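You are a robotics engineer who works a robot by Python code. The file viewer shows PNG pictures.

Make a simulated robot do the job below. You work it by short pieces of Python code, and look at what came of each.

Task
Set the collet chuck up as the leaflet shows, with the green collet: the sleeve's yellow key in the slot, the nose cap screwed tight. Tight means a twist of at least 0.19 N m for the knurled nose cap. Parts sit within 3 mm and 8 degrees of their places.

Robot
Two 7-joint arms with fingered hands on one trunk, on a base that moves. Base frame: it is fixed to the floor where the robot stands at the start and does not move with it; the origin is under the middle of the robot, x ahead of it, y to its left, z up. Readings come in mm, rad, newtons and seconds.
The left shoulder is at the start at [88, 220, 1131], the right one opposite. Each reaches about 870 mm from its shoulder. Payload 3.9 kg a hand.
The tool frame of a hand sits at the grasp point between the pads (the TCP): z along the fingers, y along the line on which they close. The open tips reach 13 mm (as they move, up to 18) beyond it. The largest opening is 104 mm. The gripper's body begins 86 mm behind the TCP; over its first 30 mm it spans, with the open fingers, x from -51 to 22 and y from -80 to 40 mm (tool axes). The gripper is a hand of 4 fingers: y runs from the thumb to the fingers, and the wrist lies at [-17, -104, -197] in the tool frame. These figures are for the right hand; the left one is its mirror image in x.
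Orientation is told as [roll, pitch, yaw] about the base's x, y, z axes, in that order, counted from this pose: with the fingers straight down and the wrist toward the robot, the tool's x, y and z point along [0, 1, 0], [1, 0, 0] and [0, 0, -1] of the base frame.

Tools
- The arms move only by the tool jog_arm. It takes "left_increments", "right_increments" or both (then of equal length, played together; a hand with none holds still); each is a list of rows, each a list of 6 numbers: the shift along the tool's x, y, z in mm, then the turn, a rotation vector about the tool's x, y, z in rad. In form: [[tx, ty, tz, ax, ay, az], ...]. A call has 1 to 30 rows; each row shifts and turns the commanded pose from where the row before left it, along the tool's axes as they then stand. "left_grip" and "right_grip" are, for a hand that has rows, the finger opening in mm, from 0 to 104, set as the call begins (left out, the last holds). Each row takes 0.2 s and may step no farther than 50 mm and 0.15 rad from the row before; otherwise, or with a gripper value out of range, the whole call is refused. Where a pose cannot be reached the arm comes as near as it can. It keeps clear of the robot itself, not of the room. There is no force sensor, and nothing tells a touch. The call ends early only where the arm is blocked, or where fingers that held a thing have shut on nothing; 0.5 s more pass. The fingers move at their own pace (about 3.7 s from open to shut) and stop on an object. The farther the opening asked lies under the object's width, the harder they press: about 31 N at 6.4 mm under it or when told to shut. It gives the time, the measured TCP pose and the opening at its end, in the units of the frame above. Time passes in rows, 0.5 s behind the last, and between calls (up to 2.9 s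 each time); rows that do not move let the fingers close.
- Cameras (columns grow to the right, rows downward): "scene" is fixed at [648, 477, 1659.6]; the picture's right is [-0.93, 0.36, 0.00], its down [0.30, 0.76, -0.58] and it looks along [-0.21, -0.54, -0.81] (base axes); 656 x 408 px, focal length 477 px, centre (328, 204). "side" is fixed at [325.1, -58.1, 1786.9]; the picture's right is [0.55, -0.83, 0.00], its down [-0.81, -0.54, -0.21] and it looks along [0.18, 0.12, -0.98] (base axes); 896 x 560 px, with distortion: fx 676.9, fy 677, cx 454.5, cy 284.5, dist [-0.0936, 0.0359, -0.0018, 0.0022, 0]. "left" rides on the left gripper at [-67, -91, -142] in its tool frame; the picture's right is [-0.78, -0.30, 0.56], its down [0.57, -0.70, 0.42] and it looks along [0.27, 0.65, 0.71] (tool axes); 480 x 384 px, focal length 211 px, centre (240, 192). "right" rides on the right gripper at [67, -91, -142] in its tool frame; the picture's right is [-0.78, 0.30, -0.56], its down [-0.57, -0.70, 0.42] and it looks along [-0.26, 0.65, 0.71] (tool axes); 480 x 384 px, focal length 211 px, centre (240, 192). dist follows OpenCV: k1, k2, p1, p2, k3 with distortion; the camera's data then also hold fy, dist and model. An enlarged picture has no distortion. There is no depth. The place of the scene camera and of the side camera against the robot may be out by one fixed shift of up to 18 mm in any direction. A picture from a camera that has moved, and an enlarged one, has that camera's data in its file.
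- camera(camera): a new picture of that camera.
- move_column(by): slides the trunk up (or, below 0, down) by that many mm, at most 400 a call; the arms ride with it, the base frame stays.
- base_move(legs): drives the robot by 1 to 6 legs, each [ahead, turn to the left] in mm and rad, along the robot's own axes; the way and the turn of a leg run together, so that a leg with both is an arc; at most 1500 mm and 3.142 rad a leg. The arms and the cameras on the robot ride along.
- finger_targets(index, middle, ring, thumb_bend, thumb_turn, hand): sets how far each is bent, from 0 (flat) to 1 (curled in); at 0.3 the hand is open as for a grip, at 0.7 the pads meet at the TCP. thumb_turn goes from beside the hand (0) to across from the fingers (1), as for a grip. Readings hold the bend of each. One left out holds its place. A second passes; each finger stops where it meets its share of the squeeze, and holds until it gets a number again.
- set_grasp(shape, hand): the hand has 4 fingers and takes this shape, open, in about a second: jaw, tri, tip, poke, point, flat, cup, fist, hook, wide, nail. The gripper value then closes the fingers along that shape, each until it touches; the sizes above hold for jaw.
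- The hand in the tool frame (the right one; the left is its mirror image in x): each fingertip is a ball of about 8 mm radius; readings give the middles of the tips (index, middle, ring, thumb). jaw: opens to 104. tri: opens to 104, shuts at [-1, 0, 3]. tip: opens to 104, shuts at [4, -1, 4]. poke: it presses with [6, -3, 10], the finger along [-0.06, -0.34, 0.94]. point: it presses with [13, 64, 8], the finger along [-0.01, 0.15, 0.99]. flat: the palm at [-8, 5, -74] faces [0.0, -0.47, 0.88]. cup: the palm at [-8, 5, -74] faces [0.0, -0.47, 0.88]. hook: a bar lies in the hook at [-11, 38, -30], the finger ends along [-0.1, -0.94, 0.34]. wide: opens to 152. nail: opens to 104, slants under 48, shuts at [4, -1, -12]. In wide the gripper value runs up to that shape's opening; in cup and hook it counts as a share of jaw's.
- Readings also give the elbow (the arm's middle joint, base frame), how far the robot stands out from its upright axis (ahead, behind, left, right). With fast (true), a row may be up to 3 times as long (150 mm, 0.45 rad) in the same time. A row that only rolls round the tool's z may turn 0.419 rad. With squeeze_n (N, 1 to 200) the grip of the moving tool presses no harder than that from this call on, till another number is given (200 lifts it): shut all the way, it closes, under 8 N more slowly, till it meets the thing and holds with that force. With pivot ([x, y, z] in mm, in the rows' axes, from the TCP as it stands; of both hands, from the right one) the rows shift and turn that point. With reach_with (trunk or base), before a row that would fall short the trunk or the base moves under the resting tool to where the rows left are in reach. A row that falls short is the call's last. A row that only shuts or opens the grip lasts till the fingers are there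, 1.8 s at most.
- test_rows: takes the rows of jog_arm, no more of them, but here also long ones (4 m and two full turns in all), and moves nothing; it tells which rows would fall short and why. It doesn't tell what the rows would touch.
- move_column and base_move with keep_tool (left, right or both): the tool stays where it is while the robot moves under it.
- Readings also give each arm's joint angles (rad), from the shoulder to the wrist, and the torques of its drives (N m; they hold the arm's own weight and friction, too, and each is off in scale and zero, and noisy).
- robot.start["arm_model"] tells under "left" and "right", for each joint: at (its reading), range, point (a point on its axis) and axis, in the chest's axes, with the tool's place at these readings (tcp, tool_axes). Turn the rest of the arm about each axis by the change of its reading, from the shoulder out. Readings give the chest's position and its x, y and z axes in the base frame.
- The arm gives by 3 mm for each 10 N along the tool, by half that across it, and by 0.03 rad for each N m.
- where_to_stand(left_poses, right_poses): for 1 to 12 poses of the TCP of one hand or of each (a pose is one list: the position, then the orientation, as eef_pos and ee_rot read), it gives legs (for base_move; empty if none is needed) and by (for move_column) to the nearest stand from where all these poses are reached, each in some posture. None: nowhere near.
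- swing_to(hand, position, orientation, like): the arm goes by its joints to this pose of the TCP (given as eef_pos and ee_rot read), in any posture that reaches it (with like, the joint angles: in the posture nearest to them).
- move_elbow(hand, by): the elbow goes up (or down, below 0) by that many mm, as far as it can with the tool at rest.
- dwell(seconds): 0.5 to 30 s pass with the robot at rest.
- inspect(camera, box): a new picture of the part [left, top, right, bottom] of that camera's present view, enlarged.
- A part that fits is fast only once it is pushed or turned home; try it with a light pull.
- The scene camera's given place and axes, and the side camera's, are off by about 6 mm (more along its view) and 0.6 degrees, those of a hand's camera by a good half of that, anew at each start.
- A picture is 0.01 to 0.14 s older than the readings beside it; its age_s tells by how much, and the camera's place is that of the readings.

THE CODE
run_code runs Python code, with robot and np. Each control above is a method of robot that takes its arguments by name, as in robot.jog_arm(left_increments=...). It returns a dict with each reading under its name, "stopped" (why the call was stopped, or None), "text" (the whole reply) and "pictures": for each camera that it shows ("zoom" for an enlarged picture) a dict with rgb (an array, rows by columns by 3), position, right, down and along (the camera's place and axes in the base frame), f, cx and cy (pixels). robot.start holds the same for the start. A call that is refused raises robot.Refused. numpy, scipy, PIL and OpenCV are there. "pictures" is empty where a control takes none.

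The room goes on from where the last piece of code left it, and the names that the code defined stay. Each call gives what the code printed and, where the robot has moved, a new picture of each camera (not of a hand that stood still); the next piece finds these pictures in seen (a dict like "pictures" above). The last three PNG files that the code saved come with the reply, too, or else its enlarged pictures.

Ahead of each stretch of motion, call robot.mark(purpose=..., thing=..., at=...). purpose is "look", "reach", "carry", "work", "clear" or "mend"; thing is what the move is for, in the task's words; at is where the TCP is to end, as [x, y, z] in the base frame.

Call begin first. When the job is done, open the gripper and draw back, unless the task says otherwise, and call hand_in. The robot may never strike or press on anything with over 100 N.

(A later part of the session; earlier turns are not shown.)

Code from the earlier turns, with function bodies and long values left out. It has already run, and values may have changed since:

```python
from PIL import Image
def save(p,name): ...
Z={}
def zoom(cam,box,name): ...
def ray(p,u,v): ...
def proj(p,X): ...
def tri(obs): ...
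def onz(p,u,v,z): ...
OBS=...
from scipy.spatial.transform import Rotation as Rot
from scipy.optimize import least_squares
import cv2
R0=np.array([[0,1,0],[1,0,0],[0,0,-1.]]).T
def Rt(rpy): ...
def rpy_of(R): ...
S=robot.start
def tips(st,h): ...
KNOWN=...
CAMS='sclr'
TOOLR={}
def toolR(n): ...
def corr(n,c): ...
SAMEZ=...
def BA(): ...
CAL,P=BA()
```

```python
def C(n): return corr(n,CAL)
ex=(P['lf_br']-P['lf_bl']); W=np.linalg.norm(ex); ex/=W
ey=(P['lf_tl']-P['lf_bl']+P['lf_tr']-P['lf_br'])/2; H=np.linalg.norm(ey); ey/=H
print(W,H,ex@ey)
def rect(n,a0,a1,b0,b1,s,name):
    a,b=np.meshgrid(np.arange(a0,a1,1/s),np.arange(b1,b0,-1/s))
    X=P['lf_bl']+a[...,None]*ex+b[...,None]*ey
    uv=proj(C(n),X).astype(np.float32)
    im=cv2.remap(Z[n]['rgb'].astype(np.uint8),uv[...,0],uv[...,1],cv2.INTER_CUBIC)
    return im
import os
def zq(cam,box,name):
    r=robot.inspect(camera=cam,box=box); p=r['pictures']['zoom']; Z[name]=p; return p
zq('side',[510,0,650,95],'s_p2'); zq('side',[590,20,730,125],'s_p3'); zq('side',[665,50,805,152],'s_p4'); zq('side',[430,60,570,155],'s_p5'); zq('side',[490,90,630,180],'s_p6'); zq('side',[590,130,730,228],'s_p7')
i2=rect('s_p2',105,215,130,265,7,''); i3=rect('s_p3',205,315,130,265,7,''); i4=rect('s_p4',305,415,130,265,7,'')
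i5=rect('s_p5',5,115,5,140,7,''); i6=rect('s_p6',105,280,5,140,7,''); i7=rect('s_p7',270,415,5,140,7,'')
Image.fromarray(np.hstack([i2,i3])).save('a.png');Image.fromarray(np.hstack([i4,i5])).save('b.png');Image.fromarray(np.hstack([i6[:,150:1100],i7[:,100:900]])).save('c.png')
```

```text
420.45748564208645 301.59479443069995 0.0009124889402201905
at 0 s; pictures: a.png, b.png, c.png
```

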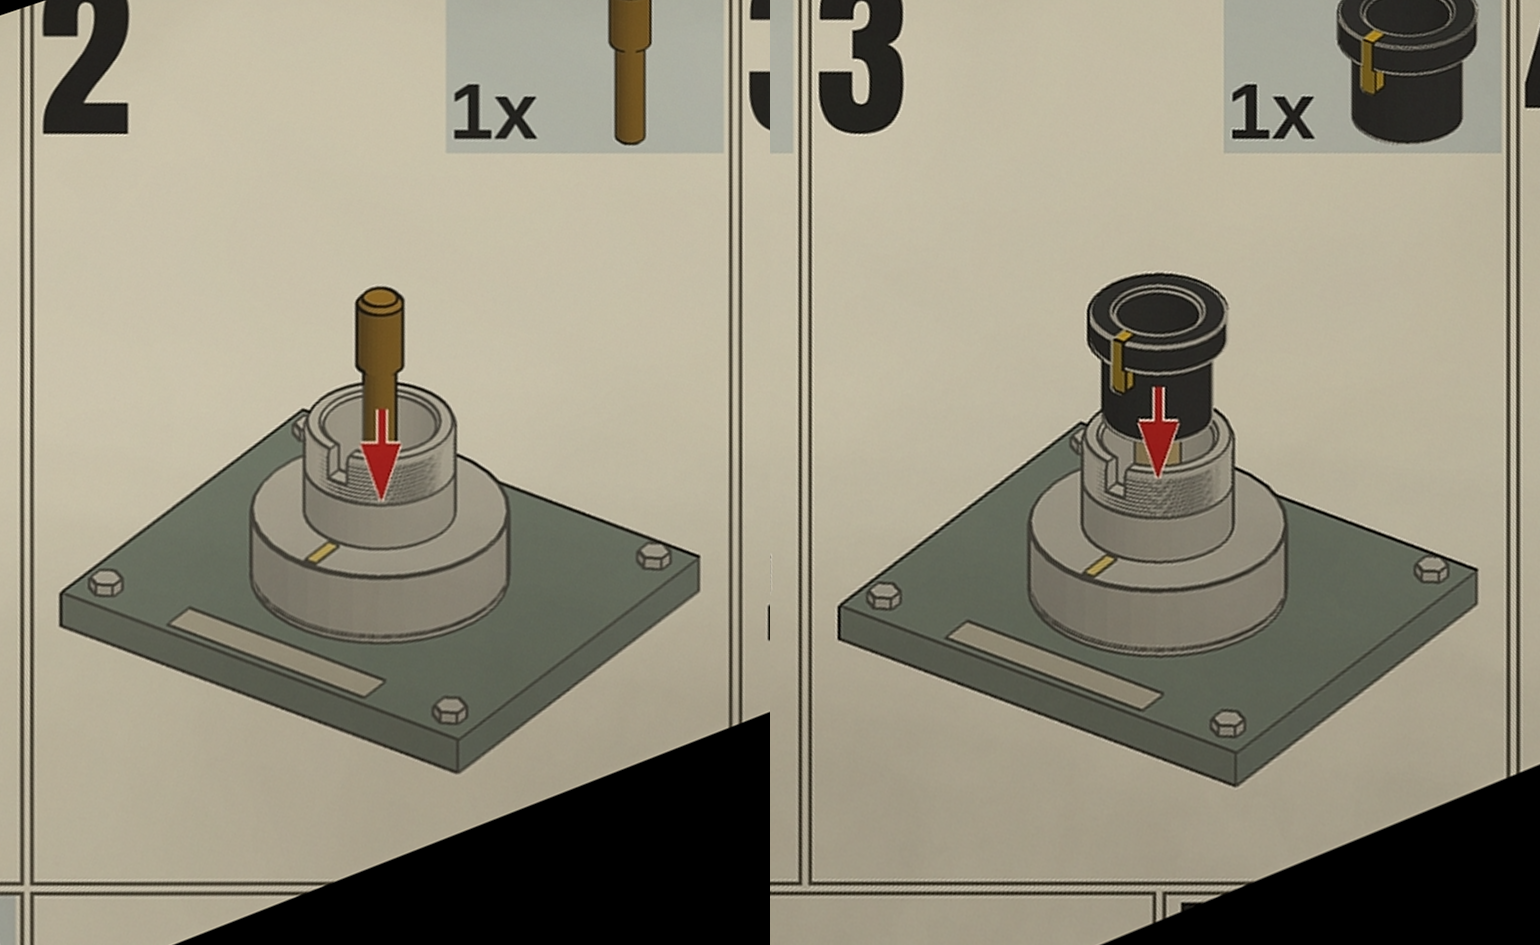

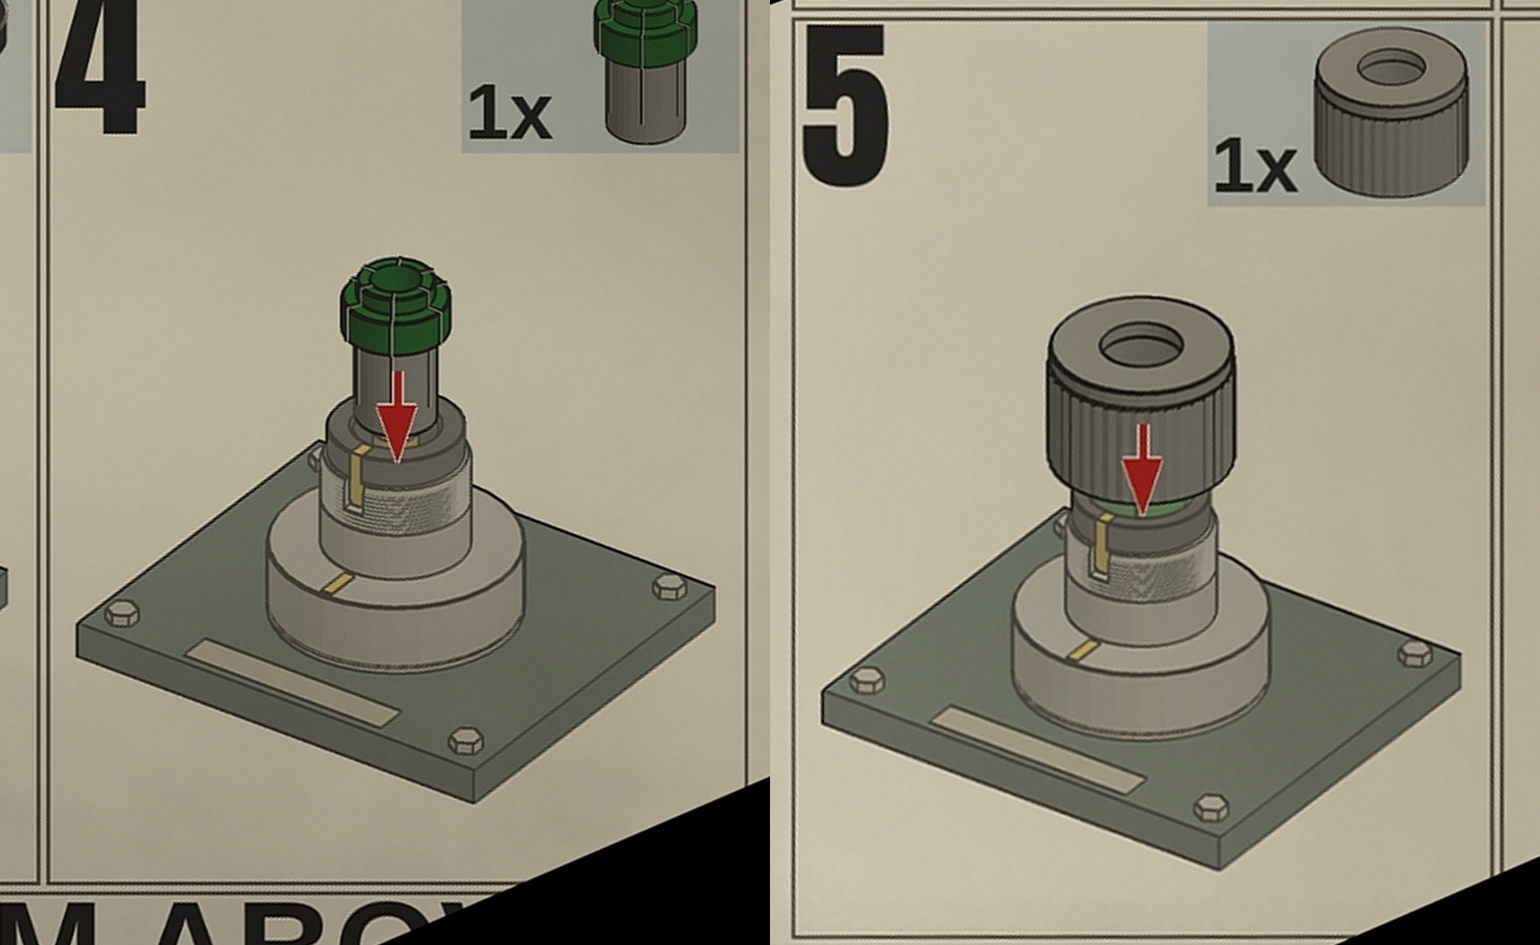

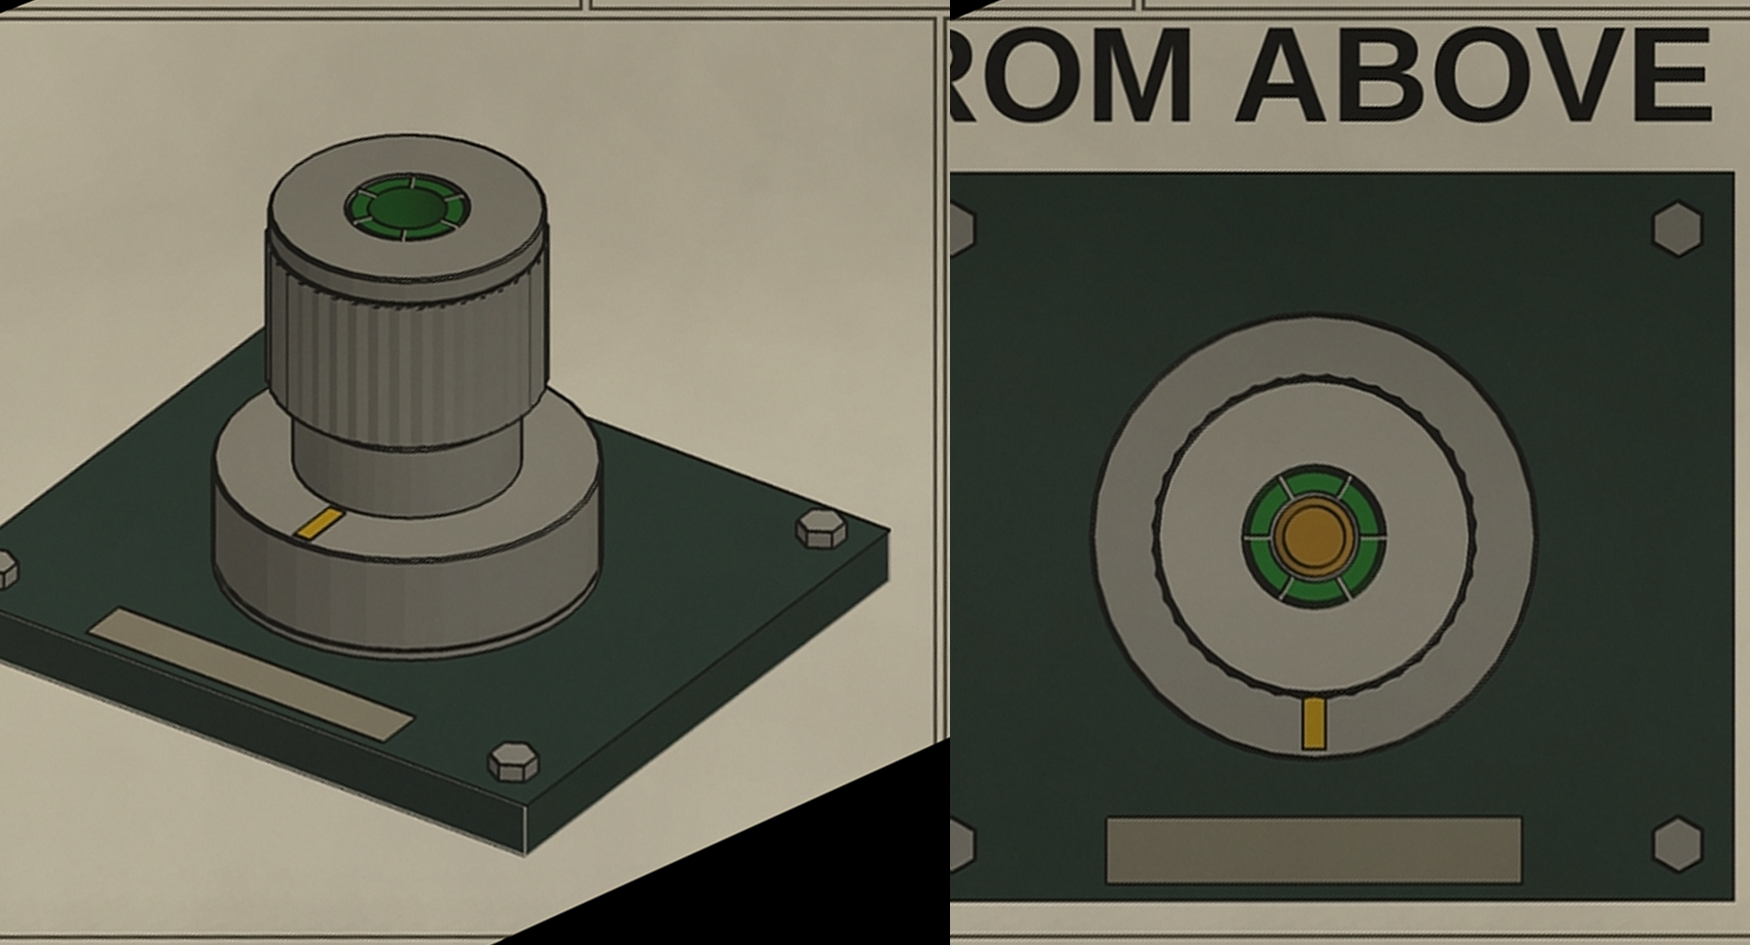

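```python
def circ(c,r,n=90,ax=None):
    t=np.linspace(0,2*np.pi,n,endpoint=False)
    if ax is None: e1,e2=np.array([1.,0,0]),np.array([0,1.,0])
    else:
        ax=np.asarray(ax,float)/np.linalg.norm(ax); e1=np.cross([0,1.,0],ax); e1/=np.linalg.norm(e1); e2=np.cross(ax,e1)
    return np.asarray(c,float)+r*(np.cos(t)[:,None]*e1+np.sin(t)[:,None]*e2)
def overlay(p,items,name=None,s=2,gain=1.6,crop=None):
    im=(255*np.clip(p['rgb']/255.*gain,0,1)**0.8).astype(np.uint8)
    im=cv2.resize(im,None,fx=s,fy=s,interpolation=cv2.INTER_CUBIC)
    cols=[(255,0,0),(0,255,255),(255,0,255),(0,255,0),(255,255,0),(80,120,255),(255,255,255)]
    for i,X in enumerate(items):
        for u,v in np.atleast_2d(proj(p,X)):
            cv2.circle(im,(int(round((u+.5)*s-.5)),int(round((v+.5)*s-.5))),1,cols[i%7],-1)
    if crop: im=im[crop[1]*s:crop[3]*s,crop[0]*s:crop[2]*s]
    if name: Image.fromarray(im).save(name)
    return im
ch=P['chucktop']
def at(c,dz): return np.asarray(c,float)+[0,0,dz]
items=[circ(ch,18.7,50),circ(at(ch,-32),39.5,50),circ(at(ch,-30),17.5,40),circ(at(ch,-30),10,30),circ(at(ch,-36),5.5,20),circ(at(ch,-50),5.5,20)]
overlay(C('s_chuck'),items,'a.png',4,2.2,[290,110,590,410]);overlay(C('l_chuck2'),items,'b.png',3,2.5,[110,60,410,370]);overlay(C('c_chuck'),items,'c.png',4,2.5,[210,130,450,370]);
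```

```text
at 0 s; pictures: a.png, b.png, c.png
```

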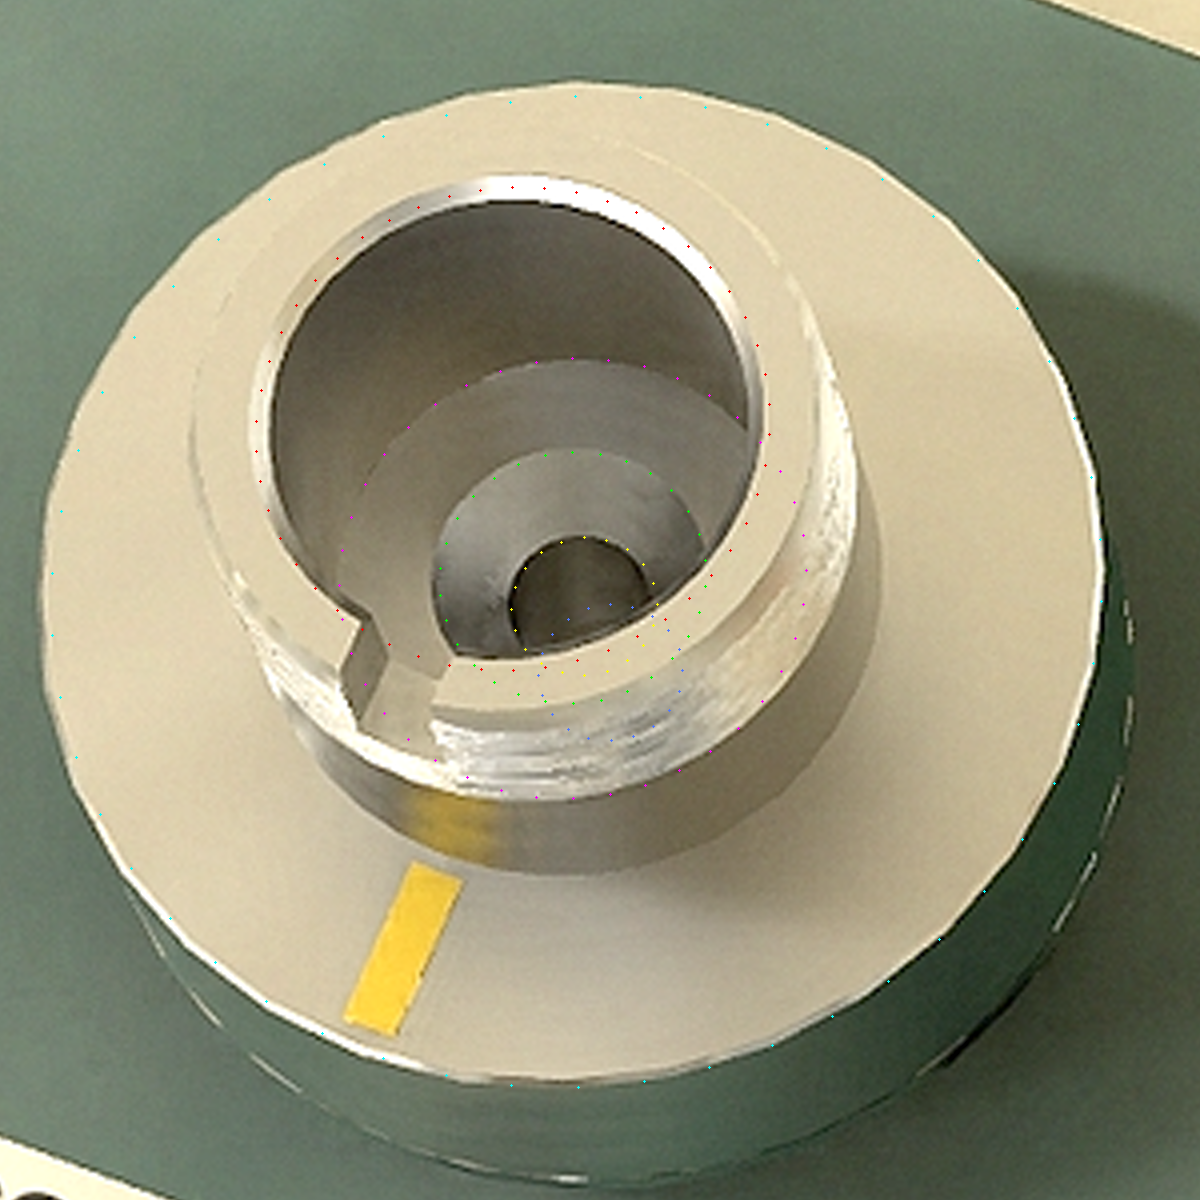

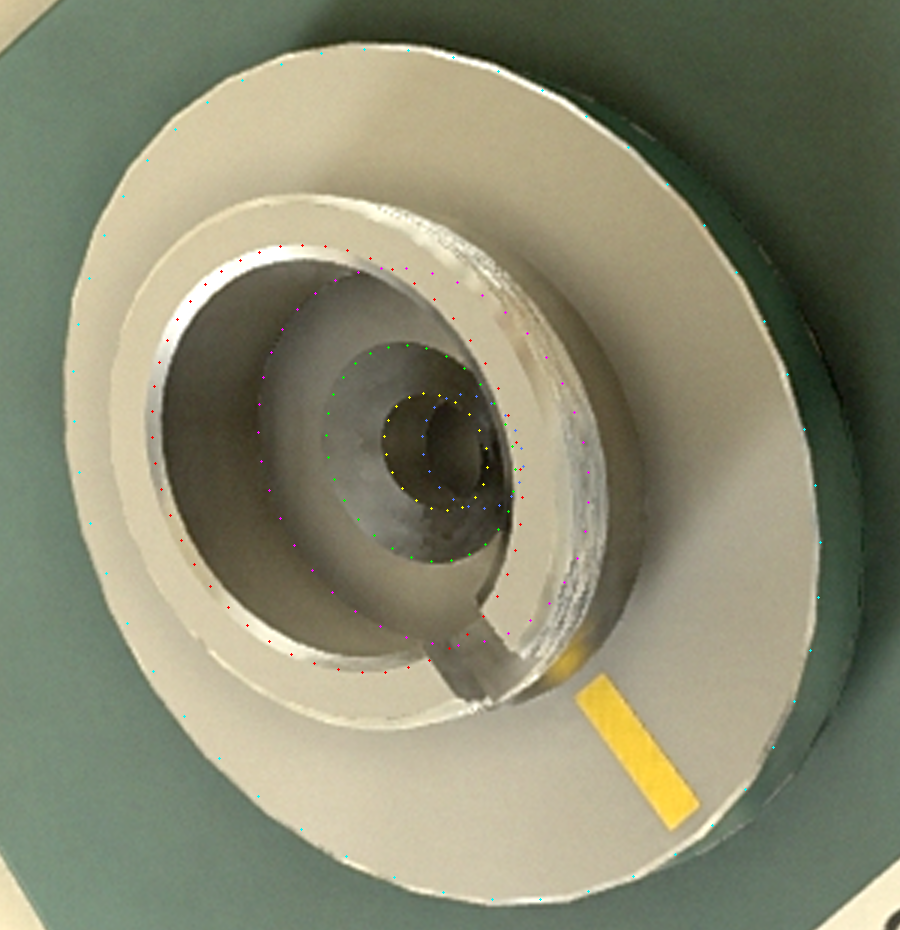

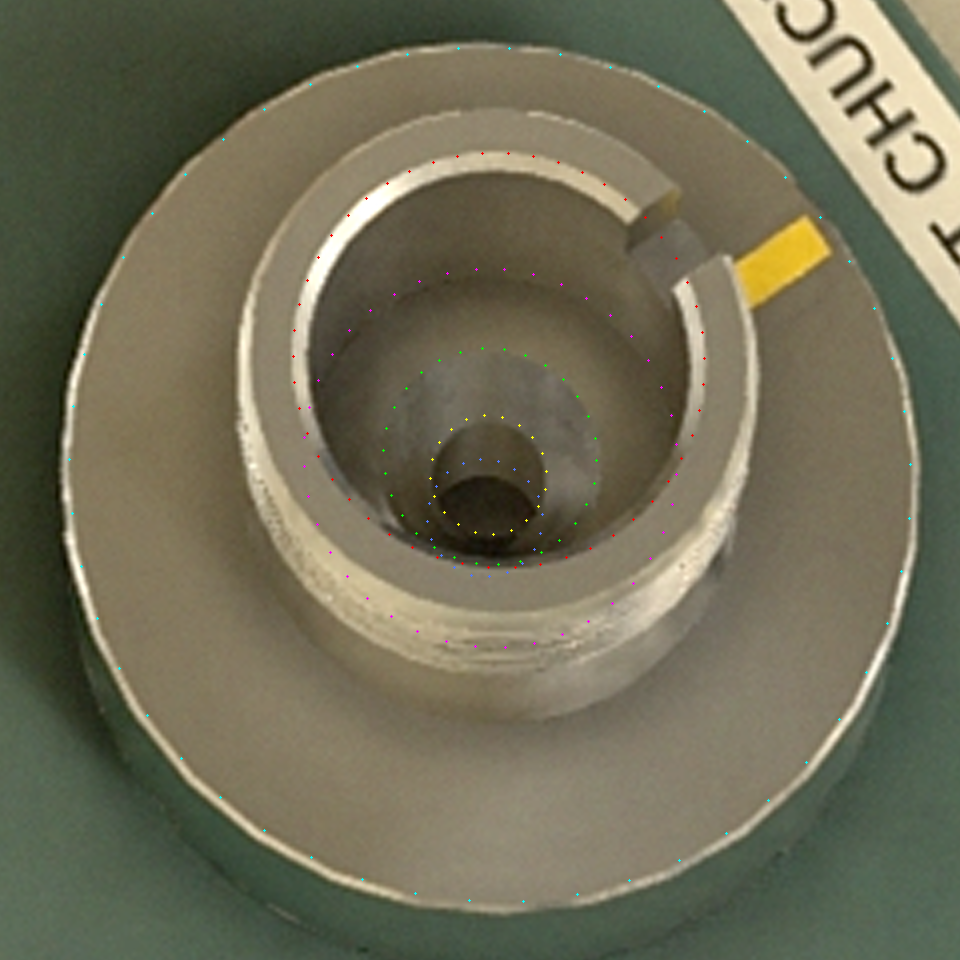

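```python
AM=S['arm_model']
def fk(h,q,st=None,full=False):
    st=st or S; m=AM[h]; Rm=np.eye(3); t=np.zeros(3); pts=[];axs=[]
    for i in range(7):
        a=np.array(m['axis'][i]); a/=np.linalg.norm(a); p=np.array(m['point'][i])
        pts.append(Rm@p+t); axs.append(Rm@a)
        Q=cv2.Rodrigues(a*(q[i]-m['at'][i]))[0]
        t=t+Rm@(p-Q@p); Rm=Rm@Q
    Rc=np.array(st['chest axes']).T; pc=np.array(st['chest position'])
    pos=Rc@(Rm@np.array(m['tcp'])+t)+pc; R=Rc@Rm@np.array(m['tool_axes']).T
    if full: return pos,R,np.array(pts)@Rc.T+pc,np.array(axs)@Rc.T
    return pos,R
def ik(h,pos,R,q0,st=None,wm=0.0):
    rg=np.array(AM[h]['range']); lo,hi=rg[:,0],rg[:,1]; q0=np.clip(q0,lo+1e-3,hi-1e-3)
    def res(q):
        p,Q=fk(h,q,st); return np.concatenate([(p-pos),200*Rot.from_matrix(Q@R.T).as_rotvec(),0.5*(q-q0),wm*((q-(lo+hi)/2)/((hi-lo)/2))**3])
    s=least_squares(res,q0,bounds=(lo,hi)); return s.x,np.linalg.norm(s.fun[:6])
print(fk('left',S['left_joint angles'])[0],fk('right',S['right_joint angles'])[0])
for h in ['left','right']:
  for rng in [range(0,181,20),range(0,-181,-20)]:
    q=np.array(S[h+'_joint angles'])
    for y in rng:
        q,e=ik(h,at(ch,15),Rt([0,0,np.radians(y)]),q,wm=0.3); pts=fk(h,q,full=True)[2]
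        print(h,y,q,round(e,1),pts[3].round(),pts[5].round())
        if e>5:break
k=onz(C('s_b2'),503,404,P['sleeve'][2])-P['sleeve']; print(np.degrees(np.arctan2(k[1],k[0])),k)
k=onz(C('r_sleeve'),199,292.5,P['sleeve'][2])-P['sleeve']; print(np.degrees(np.arctan2(k[1],k[0])),k)
k=P['bolt_nr']-P['bolt_fr'];print(np.degrees(np.arctan2(k[1],k[0])))
```

```text
[ 571.58  202.27 1153.44] [ 554.96 -210.21 1167.72]
left 0 [ 0.22  0.9  -0.24  2.28  0.61 -1.52  0.73] 0.0 [155. 442. 949.] [ 425.  275. 1098.]
left 20 [ 0.3   0.85 -0.36  2.26  0.41 -1.72  1.07] 0.0 [176. 429. 943.] [ 425.  238. 1098.]
left 40 [ 0.4   0.78 -0.46  2.2   0.29 -1.95  1.37] 0.0 [205. 408. 938.] [ 438.  204. 1098.]
left 60 [ 0.73  1.08 -0.82  2.18  0.7  -2.01  2.02] 0.0 [ 247.  446. 1038.] [ 462.  176. 1098.]
left 80 [ 1.11  1.16 -1.17  2.11  1.08 -2.01  2.5 ] 0.0 [ 281.  438. 1113.] [ 495.  158. 1098.]
left 100 [ 1.33  1.12 -1.37  1.98  1.38 -2.01  2.84] 0.0 [ 303.  417. 1150.] [ 531.  152. 1098.]
left 120 [ 2.07  0.88 -2.25  1.79  2.03 -1.53  3.  ] 0.0 [ 320.  317. 1293.] [ 567.  159. 1098.]
left 140 [ 2.2   0.61 -2.54  1.57  2.52 -1.43  3.  ] 0.0 [ 328.  241. 1312.] [ 598.  178. 1098.]
left 160 [ 2.09  0.6  -2.57  1.31  2.74 -1.59  3.  ] 29.0 [ 345.  246. 1284.] [ 639.  222. 1096.]
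left 0 [ 0.22  0.9  -0.24  2.28  0.61 -1.52  0.73] 0.0 [155. 442. 949.] [ 425.  275. 1098.]
left -20 [ 0.19  0.95 -0.14  2.24  0.88 -1.38  0.36] 0.0 [147. 453. 960.] [ 437.  310. 1098.]
left -40 [ 0.22  0.97 -0.09  2.15  1.17 -1.35 -0.05] 0.0 [154. 458. 969.] [ 460.  338. 1098.]
left -60 [ 0.31  0.98 -0.09  2.02  1.43 -1.43 -0.44] 0.0 [175. 456. 979.] [ 492.  357. 1098.]
left -80 [ 0.44  0.98 -0.15  1.87  1.63 -1.56 -0.78] 0.0 [203. 451. 992.] [ 528.  364. 1098.]
left -100 [ 0.59  0.98 -0.25  1.72  1.76 -1.72 -1.09] 0.0 [ 233.  442. 1009.] [ 564.  358. 1098.]
left -120 [ 0.74  0.97 -0.4   1.59  1.85 -1.87 -1.39] 0.0 [ 262.  431. 1030.] [ 596.  340. 1098.]
left -140 [ 0.89  0.96 -0.58  1.5   1.91 -1.99 -1.68] 0.0 [ 287.  418. 1053.] [ 620.  312. 1098.]
left -160 [ 1.11  1.02 -0.92  1.45  2.01 -2.01 -2.02] 0.0 [ 306.  410. 1100.] [ 633.  278. 1098.]
left -180 [ 1.31  1.02 -1.22  1.47  2.03 -2.01 -2.34] 0.0 [ 320.  397. 1138.] [ 634.  241. 1098.]
right 0 [ 1.62  0.   -1.45  1.3   0.92 -1.44  1.71] 0.0 [ 358. -103. 1124.] [ 425.  241. 1098.]
right 20 [ 1.59  0.13 -1.47  1.43  0.91 -1.23  1.44] 0.0 [ 370. -138. 1127.] [ 437.  207. 1098.]
right 40 [ 1.57  0.21 -1.45  1.47  0.99 -1.01  1.08] 0.0 [ 376. -162. 1127.] [ 460.  178. 1098.]
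right 60 [ 1.54  0.24 -1.4   1.44  1.19 -0.87  0.59] 0.0 [ 378. -173. 1123.] [ 492.  159. 1098.]
right 80 [ 1.48  0.2  -1.27  1.31  1.47 -0.91 -0.01] 0.0 [ 375. -166. 1107.] [ 528.  152. 1098.]
right 100 [ 1.47  0.07 -1.12  1.06  1.69 -1.09 -0.59] 0.0 [ 366. -134. 1099.] [ 564.  158. 1098.]
right 120 [ 1.59 -0.18 -0.94  0.53  1.79 -1.37 -1.17] 0.0 [ 335.  -61. 1118.] [ 596.  176. 1098.]
right 140 [ 1.63 -0.29 -0.69  0.36  1.59 -1.55 -1.53] 22.3 [ 318.  -35. 1125.] [ 594.  183. 1101.]
right 0 [ 1.62  0.   -1.45  1.3   0.92 -1.44  1.71] 0.0 [ 358. -103. 1124.] [ 425.  241. 1098.]
right -20 [ 1.68 -0.15 -1.46  1.09  1.03 -1.6   1.95] 0.0 [ 337.  -61. 1127.] [ 425.  278. 1098.]
right -40 [ 1.76 -0.38 -1.47  0.69  1.18 -1.71  2.09] 0.0 [ 293.   -8. 1126.] [ 438.  312. 1098.]
right -60 [ 1.88 -0.4  -1.61  0.62  1.51 -1.73  2.37] 21.1 [ 282.    4. 1143.] [ 447.  313. 1102.]
135.6222433512458 [-12.76  12.49   0.  ]
136.46401414515498 [-13.41  12.74   0.  ]
-167.19945600288753
at 0 s; pictures: none, as the robot has not moved
```

```python
from scipy.interpolate import CubicSpline
from scipy.spatial.transform import Slerp
ST=dict(S); LOG=[]
def pose(st=None):
    st=st or ST; return np.array(st['left_eef_pos'],float),Rt(st['left_ee_rot'])
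CMD=list(pose())
def Ry(deg): return Rt([0,0,np.radians(deg)])
def rows_from(poses,start=None):
    p,R=start or CMD; rows=[]
    for p2,R2 in poses:
        rows.append([float(x) for x in np.concatenate([R.T@(p2-p),Rot.from_matrix(R.T@R2).as_rotvec()])]); p,R=p2,R2
    return rows
def plan(wps,R1,vmax=36,wmax=0.12,blend=25,rot=(0,1),nmin=2):
    # polyline with rounded corners, eased in and out; rotation spread over the share rot of the way
    pts=[CMD[0]]+[np.asarray(w,float) for w in wps]; dense=[pts[0]]
    for i in range(1,len(pts)-1):
        a,b,c=pts[i-1],pts[i],pts[i+1]; la,lc=np.linalg.norm(b-a),np.linalg.norm(c-b)
        p0=b-(b-a)/la*min(blend,la/2); p1=b+(c-b)/lc*min(blend,lc/2)
        for t in np.linspace(0,1,15): dense.append((1-t)**2*p0+2*t*(1-t)*b+t*t*p1)
    dense.append(pts[-1]); dense=np.array(dense); s=np.r_[0,np.cumsum(np.linalg.norm(np.diff(dense,axis=0),axis=1)+1e-9)]
    rv=Rot.from_matrix(R1@CMD[1].T).as_rotvec()
    for n in range(nmin,31):
        t=(np.arange(n)+.5)/n; v=np.minimum(1,np.minimum(t,1-t)/0.28); u=np.cumsum(v)/v.sum()
        out=[(np.array([np.interp(x*s[-1],s,dense[:,k]) for k in range(3)]),Rot.from_rotvec(rv*np.clip((x-rot[0])/(rot[1]-rot[0]),0,1)).as_matrix()@CMD[1]) for x in u]
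        r=np.array(rows_from(out))
        if np.linalg.norm(r[:,:3],axis=1).max()<=vmax and np.linalg.norm(r[:,3:],axis=1).max()<=wmax: break
    return out
def report(r):
    p,R=pose(r)
    print('t',r['t'],'stopped',r['stopped'],'pos',p,'rpy',np.degrees(r['left_ee_rot']),'err',p-CMD[0],np.degrees(Rot.from_matrix(R@CMD[1].T).as_rotvec()))
    print(' w',r['left_grip_width'],'tips',r['left_fingertips'],'bend',r['left_bend']); print(' q',r['left_joint angles'],'tau',r['left_joint torques'],'elbow',r['left_elbow'],'chest',r['chest position'])
def play(poses,grip=None,**kw):
    global ST
    a=dict(left_increments=rows_from(poses),**kw)
    if grip is not None: a['left_grip']=grip
    r=robot.jog_arm(**a); ST=r; CMD[0],CMD[1]=poses[-1][0].copy(),poses[-1][1].copy(); LOG.append((CMD[0].copy(),CMD[1].copy(),r)); report(r); return r
pp=plan([at(P['pin'],70),at(P['pin'],32)],Ry(-35),vmax=42,blend=30)
print(len(pp)); print(robot.test_rows(left_increments=rows_from(pp))['text'])
print(tri([(C('s_b2'),143,327),(C('r_b'),123,238)]))
print(robot.where_to_stand(left_poses=[[589,-142,866,0,0,np.radians(-97)],[624,-25,873,0,0,-0.8],[568,-66,862,0,0,-0.5],[529,258,900,0,0,0.7],[529,258,900,0,0,-2.3]])['text'])
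```

```text
10
every row is in reach
left fingertips at the last pose, as now bent (base frame): [[564.0, 16.0, 923.0], [577.0, 34.0, 922.0], [591.0, 54.0, 926.0], [473.0, 94.0, 925.0]]
(array([541.52, -23.72, 839.97]), [0.0, 0.0])
legs: [[0.0, -0.785], [106.1, 0.0], [0.0, 0.785]]
by: 0.0
at 0 s; pictures: scene, side
```

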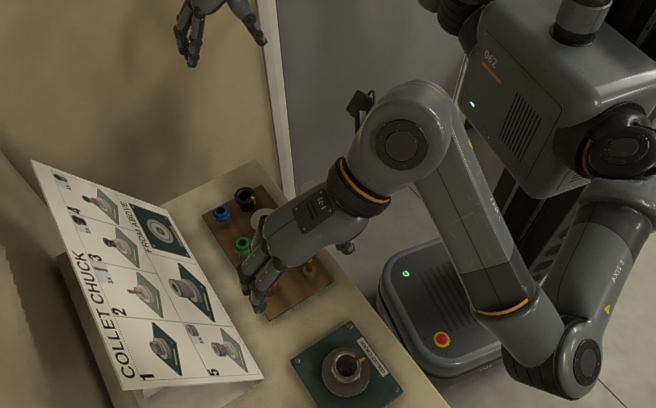

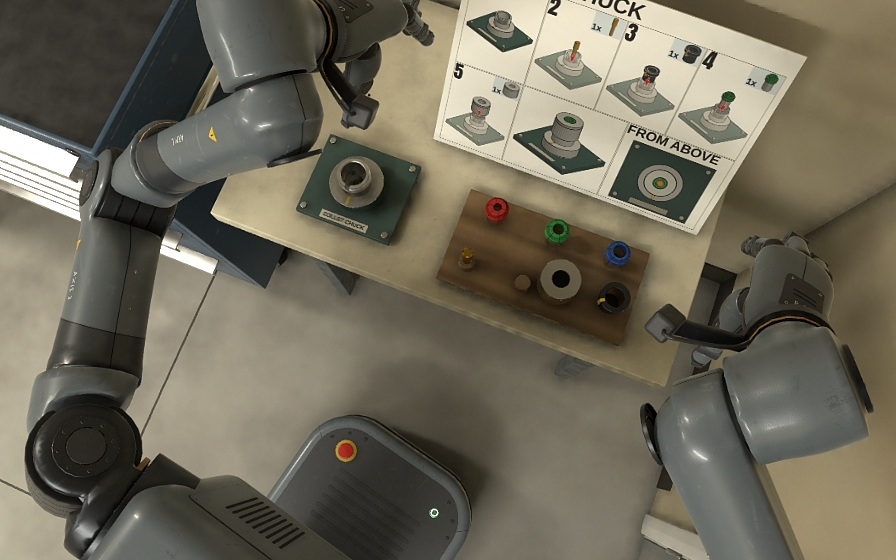

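```python
for nm,p,y in [('sl',[589,-142,866],-97),('sl',[589,-142,866],-80),('sl',[589,-142,866],-20),('gr',[624,-25,873],-45),('cap',[568,-66,862],-30),('c1',[529,258,900],40),('c2',[529,258,900],-132)]:
    t=robot.test_rows(left_increments=rows_from([pp[-1],(at(p,60),Ry(y)),(np.array(p,float),Ry(y))]))['text']
    w=robot.where_to_stand(left_poses=[p+[0,0,np.radians(y)]])['text']
    q,e=ik('left',np.array(p,float),Ry(y),np.array([0.8,.4,-.5,1.5,.9,-1.4,.3]),wm=.3)
    print(nm,y,t.split('\n')[0],'|',w.replace('\n',' '),q,e,fk('left',q,full=True)[2][3])
```

```text
sl -97 every row is in reach | legs: [[0.0, -0.785], [106.1, 0.0], [0.0, 0.785]] by: 0.0 [ 1.09  0.09 -0.65  1.14  1.23 -1.41 -0.76] 0.0036987860515083765 [ 347.15  177.81 1006.81]
sl -80 every row is in reach | legs: [[75.0, 0.0]] by: 0.0 [ 1.01  0.16 -0.73  1.33  1.07 -1.29 -0.38] 0.0018927963333800544 [339.61 202.46 987.18]
sl -20 every row is in reach | legs: [] by: 0.0 [ 0.91  0.1  -0.9   1.5   0.33 -1.43  0.85] 0.0017959305568755765 [318.74 191.09 957.19]
gr -45 every row is in reach | legs: [] by: 0.0 [ 0.82  0.39 -0.68  1.64  0.75 -1.31  0.19] 0.00039497159626495455 [313.05 281.62 957.53]
cap -30 every row is in reach | legs: [] by: 0.0 [ 0.74  0.31 -0.81  1.79  0.43 -1.43  0.61] 0.0015305236528258958 [293.56 262.84 929.43]
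c1 40 every row is in reach | legs: [] by: 0.0 [ 0.34  0.51 -0.35  2.14  0.02 -1.99  1.12] 0.0024560485157028153 [198.55 347.9  889.85]
c2 -132 every row is in reach | legs: [[75.0, 0.0]] by: 0.0 [ 0.79  0.9  -0.41  1.53  1.82 -2.01 -1.54] 0.003909020305349181 [ 277.7   414.21 1025.73]
at 0 s; pictures: scene, side
```

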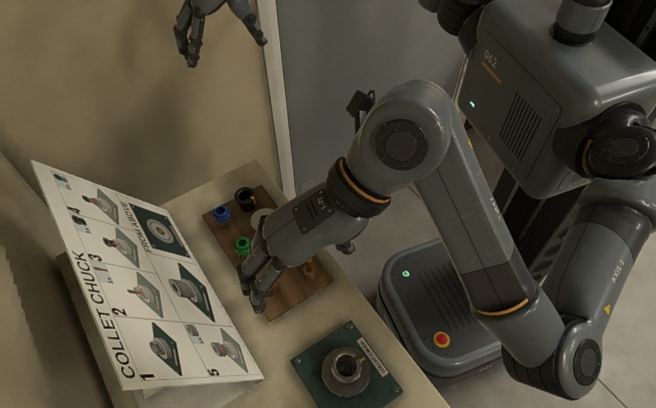

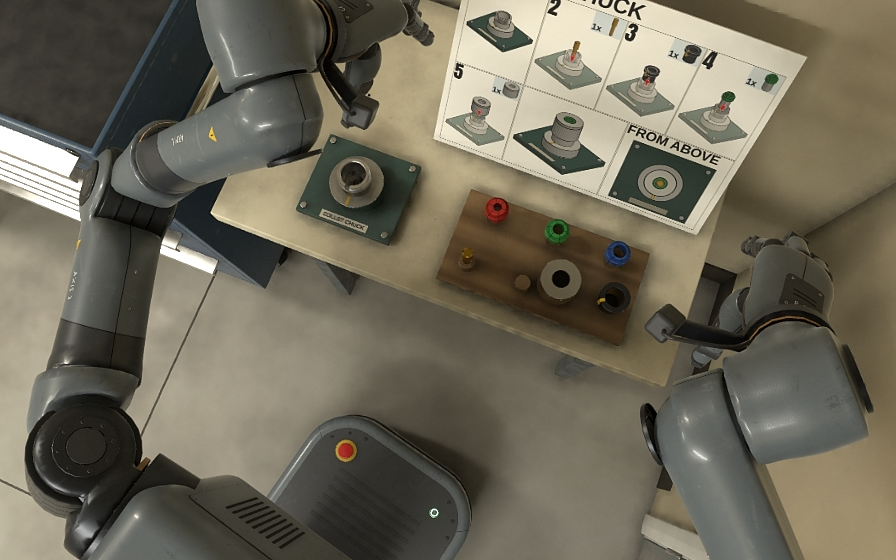

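```python
robot.mark(purpose='reach',thing='brass pin',at=[522,59,890])
r=robot.set_grasp(shape='tri',hand='left'); report(r)
r=play(pp,grip=34)
zoom('left',[170,130,310,260],'l1_pin'); TOOLR['l1_pin']=pose()[1]
zoom('right',[0,120,130,260],'r1_pin')
zoom('side',[400,190,540,300],'s1_pin')
```

```text
t 0.9 stopped None pos [ 571.9  201.4 1152.1] rpy [ 0.    0.   -0.11] err [-0.1  0.   0.1] [0. 0. 0.]
 w 103.7 tips [[-12.7, 58.4, 3.4], [11.6, 60.1, 4.3], [29.8, -8.3, -49.4], [0.5, -60.6, 1.1]] bend [0.3, 0.3, 0.92, 0.3, 0.98]
 q [1.049, 0.841, -0.26, 1.986, 0.953, -2.011, 0.803] tau [16.44, 5.56, 7.77, 1.22, -1.1, 0.68, -0.02] elbow [318.2, 384.7, 1078.6] chest [0.4, 0.8, 1121.6]
t 3.3 stopped None pos [522.7  59.8 925.8] rpy [ -0.29   0.23 -34.61] err [0.66 0.7  0.66] [-0.1   0.35  0.39]
 w 34.0 tips [[-8.5, 24.9, 4.2], [10.8, 23.6, 3.8], [29.4, -6.3, -52.9], [0.1, -25.8, 3.1]] bend [0.57, 0.57, 0.95, 0.57, 1.0]
 q [0.721, 0.881, -0.707, 2.238, 0.866, -1.372, 0.628] tau [13.86, 3.47, 9.65, 3.25, -1.43, 0.83, 0.03] elbow [266.7, 408.3, 1002.6] chest [0.7, 0.0, 1120.9]
l1_pin (384, 480, 3) 624.1 240.0 183.1
r1_pin (384, 480, 3) 579.5 658.3 197.5
s1_pin (563, 896, 3) 3459.1 368.7 483.7
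at 3 s; pictures: scene, left, side, l1_pin.png, r1_pin.png, s1_pin.png
```

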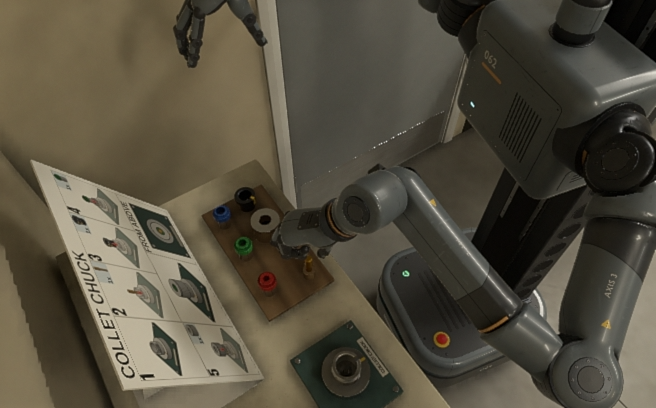

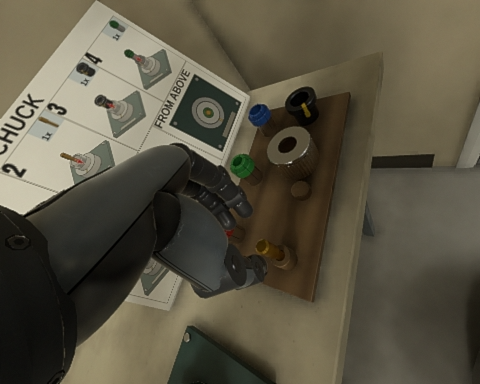

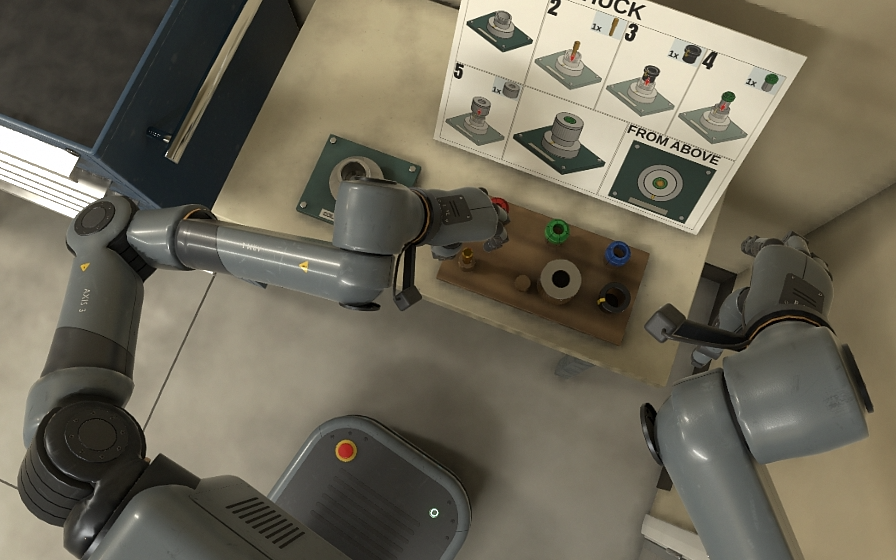

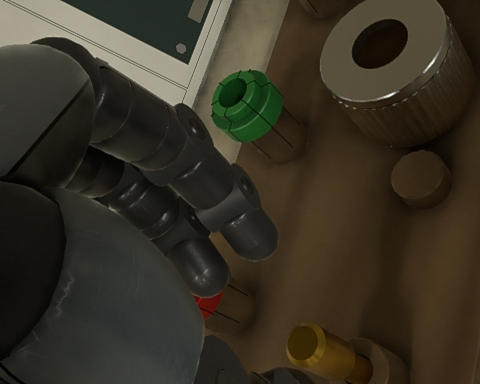

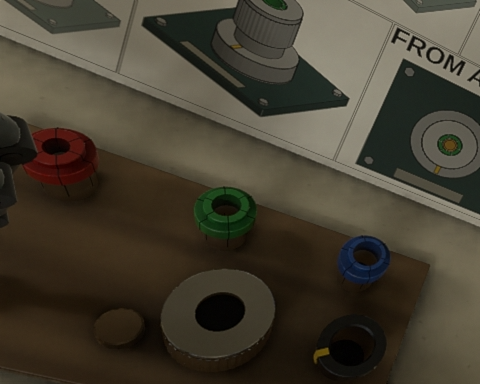

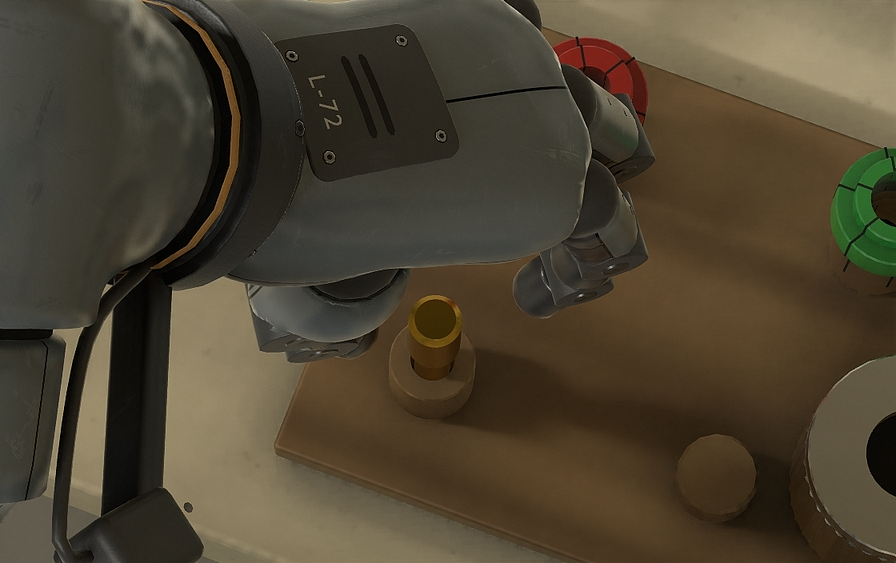

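```python
def zl(box,name,show=False):
    p=(zoom if show else zq)('left',box,name); TOOLR[name]=pose()[1]; return p
zl([215,190,330,305],'l1_a'); zl([225,75,360,190],'l1_b'); zq('scene',[240,215,345,325],'c1_a')
def ball(p,c,r=8):
    d=c-p['position']; return circ(c,r,40,ax=d)
def overlay(p,items,name=None,s=2,gain=1.6,crop=None):
    im=(255*np.clip(p['rgb']/255.*gain,0,1)**0.8).astype(np.uint8)
    im=cv2.resize(im,None,fx=s,fy=s,interpolation=cv2.INTER_CUBIC)
    cols=[(255,0,0),(0,255,255),(255,0,255),(0,255,0),(255,255,0),(80,120,255),(255,255,255)]
    for i,X in enumerate(items):
        for u,v in np.atleast_2d(proj(p,X)):
            if abs(u)<5000 and abs(v)<5000: cv2.circle(im,(int(round((u+.5)*s-.5)),int(round((v+.5)*s-.5))),2 if s>2 else 1,cols[i%7],-1)
    if crop: im=im[crop[1]*s:crop[3]*s,crop[0]*s:crop[2]*s]
    if name: Image.fromarray(im).save(name)
    return im
def scene_items(p):
    T=tips(ST,'left')
    return [circ(P['pin'],5.5,24),ball(p,T[0]),ball(p,T[1]),ball(p,T[3]),circ(P['cap'],13,30),circ(P['cap'],28,50),circ(P['green'],8,24),circ(P['blue'],9.5,24),circ(P['sleeve'],21,40),np.array(list(P.values()))]
for n,f in [('l1_a','a.png'),('l1_b','b.png'),('c1_a','c.png')]: overlay(C(n),scene_items(C(n)),f,3,1.8)
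```

```text
at 3 s; pictures: a.png, b.png, c.png
```

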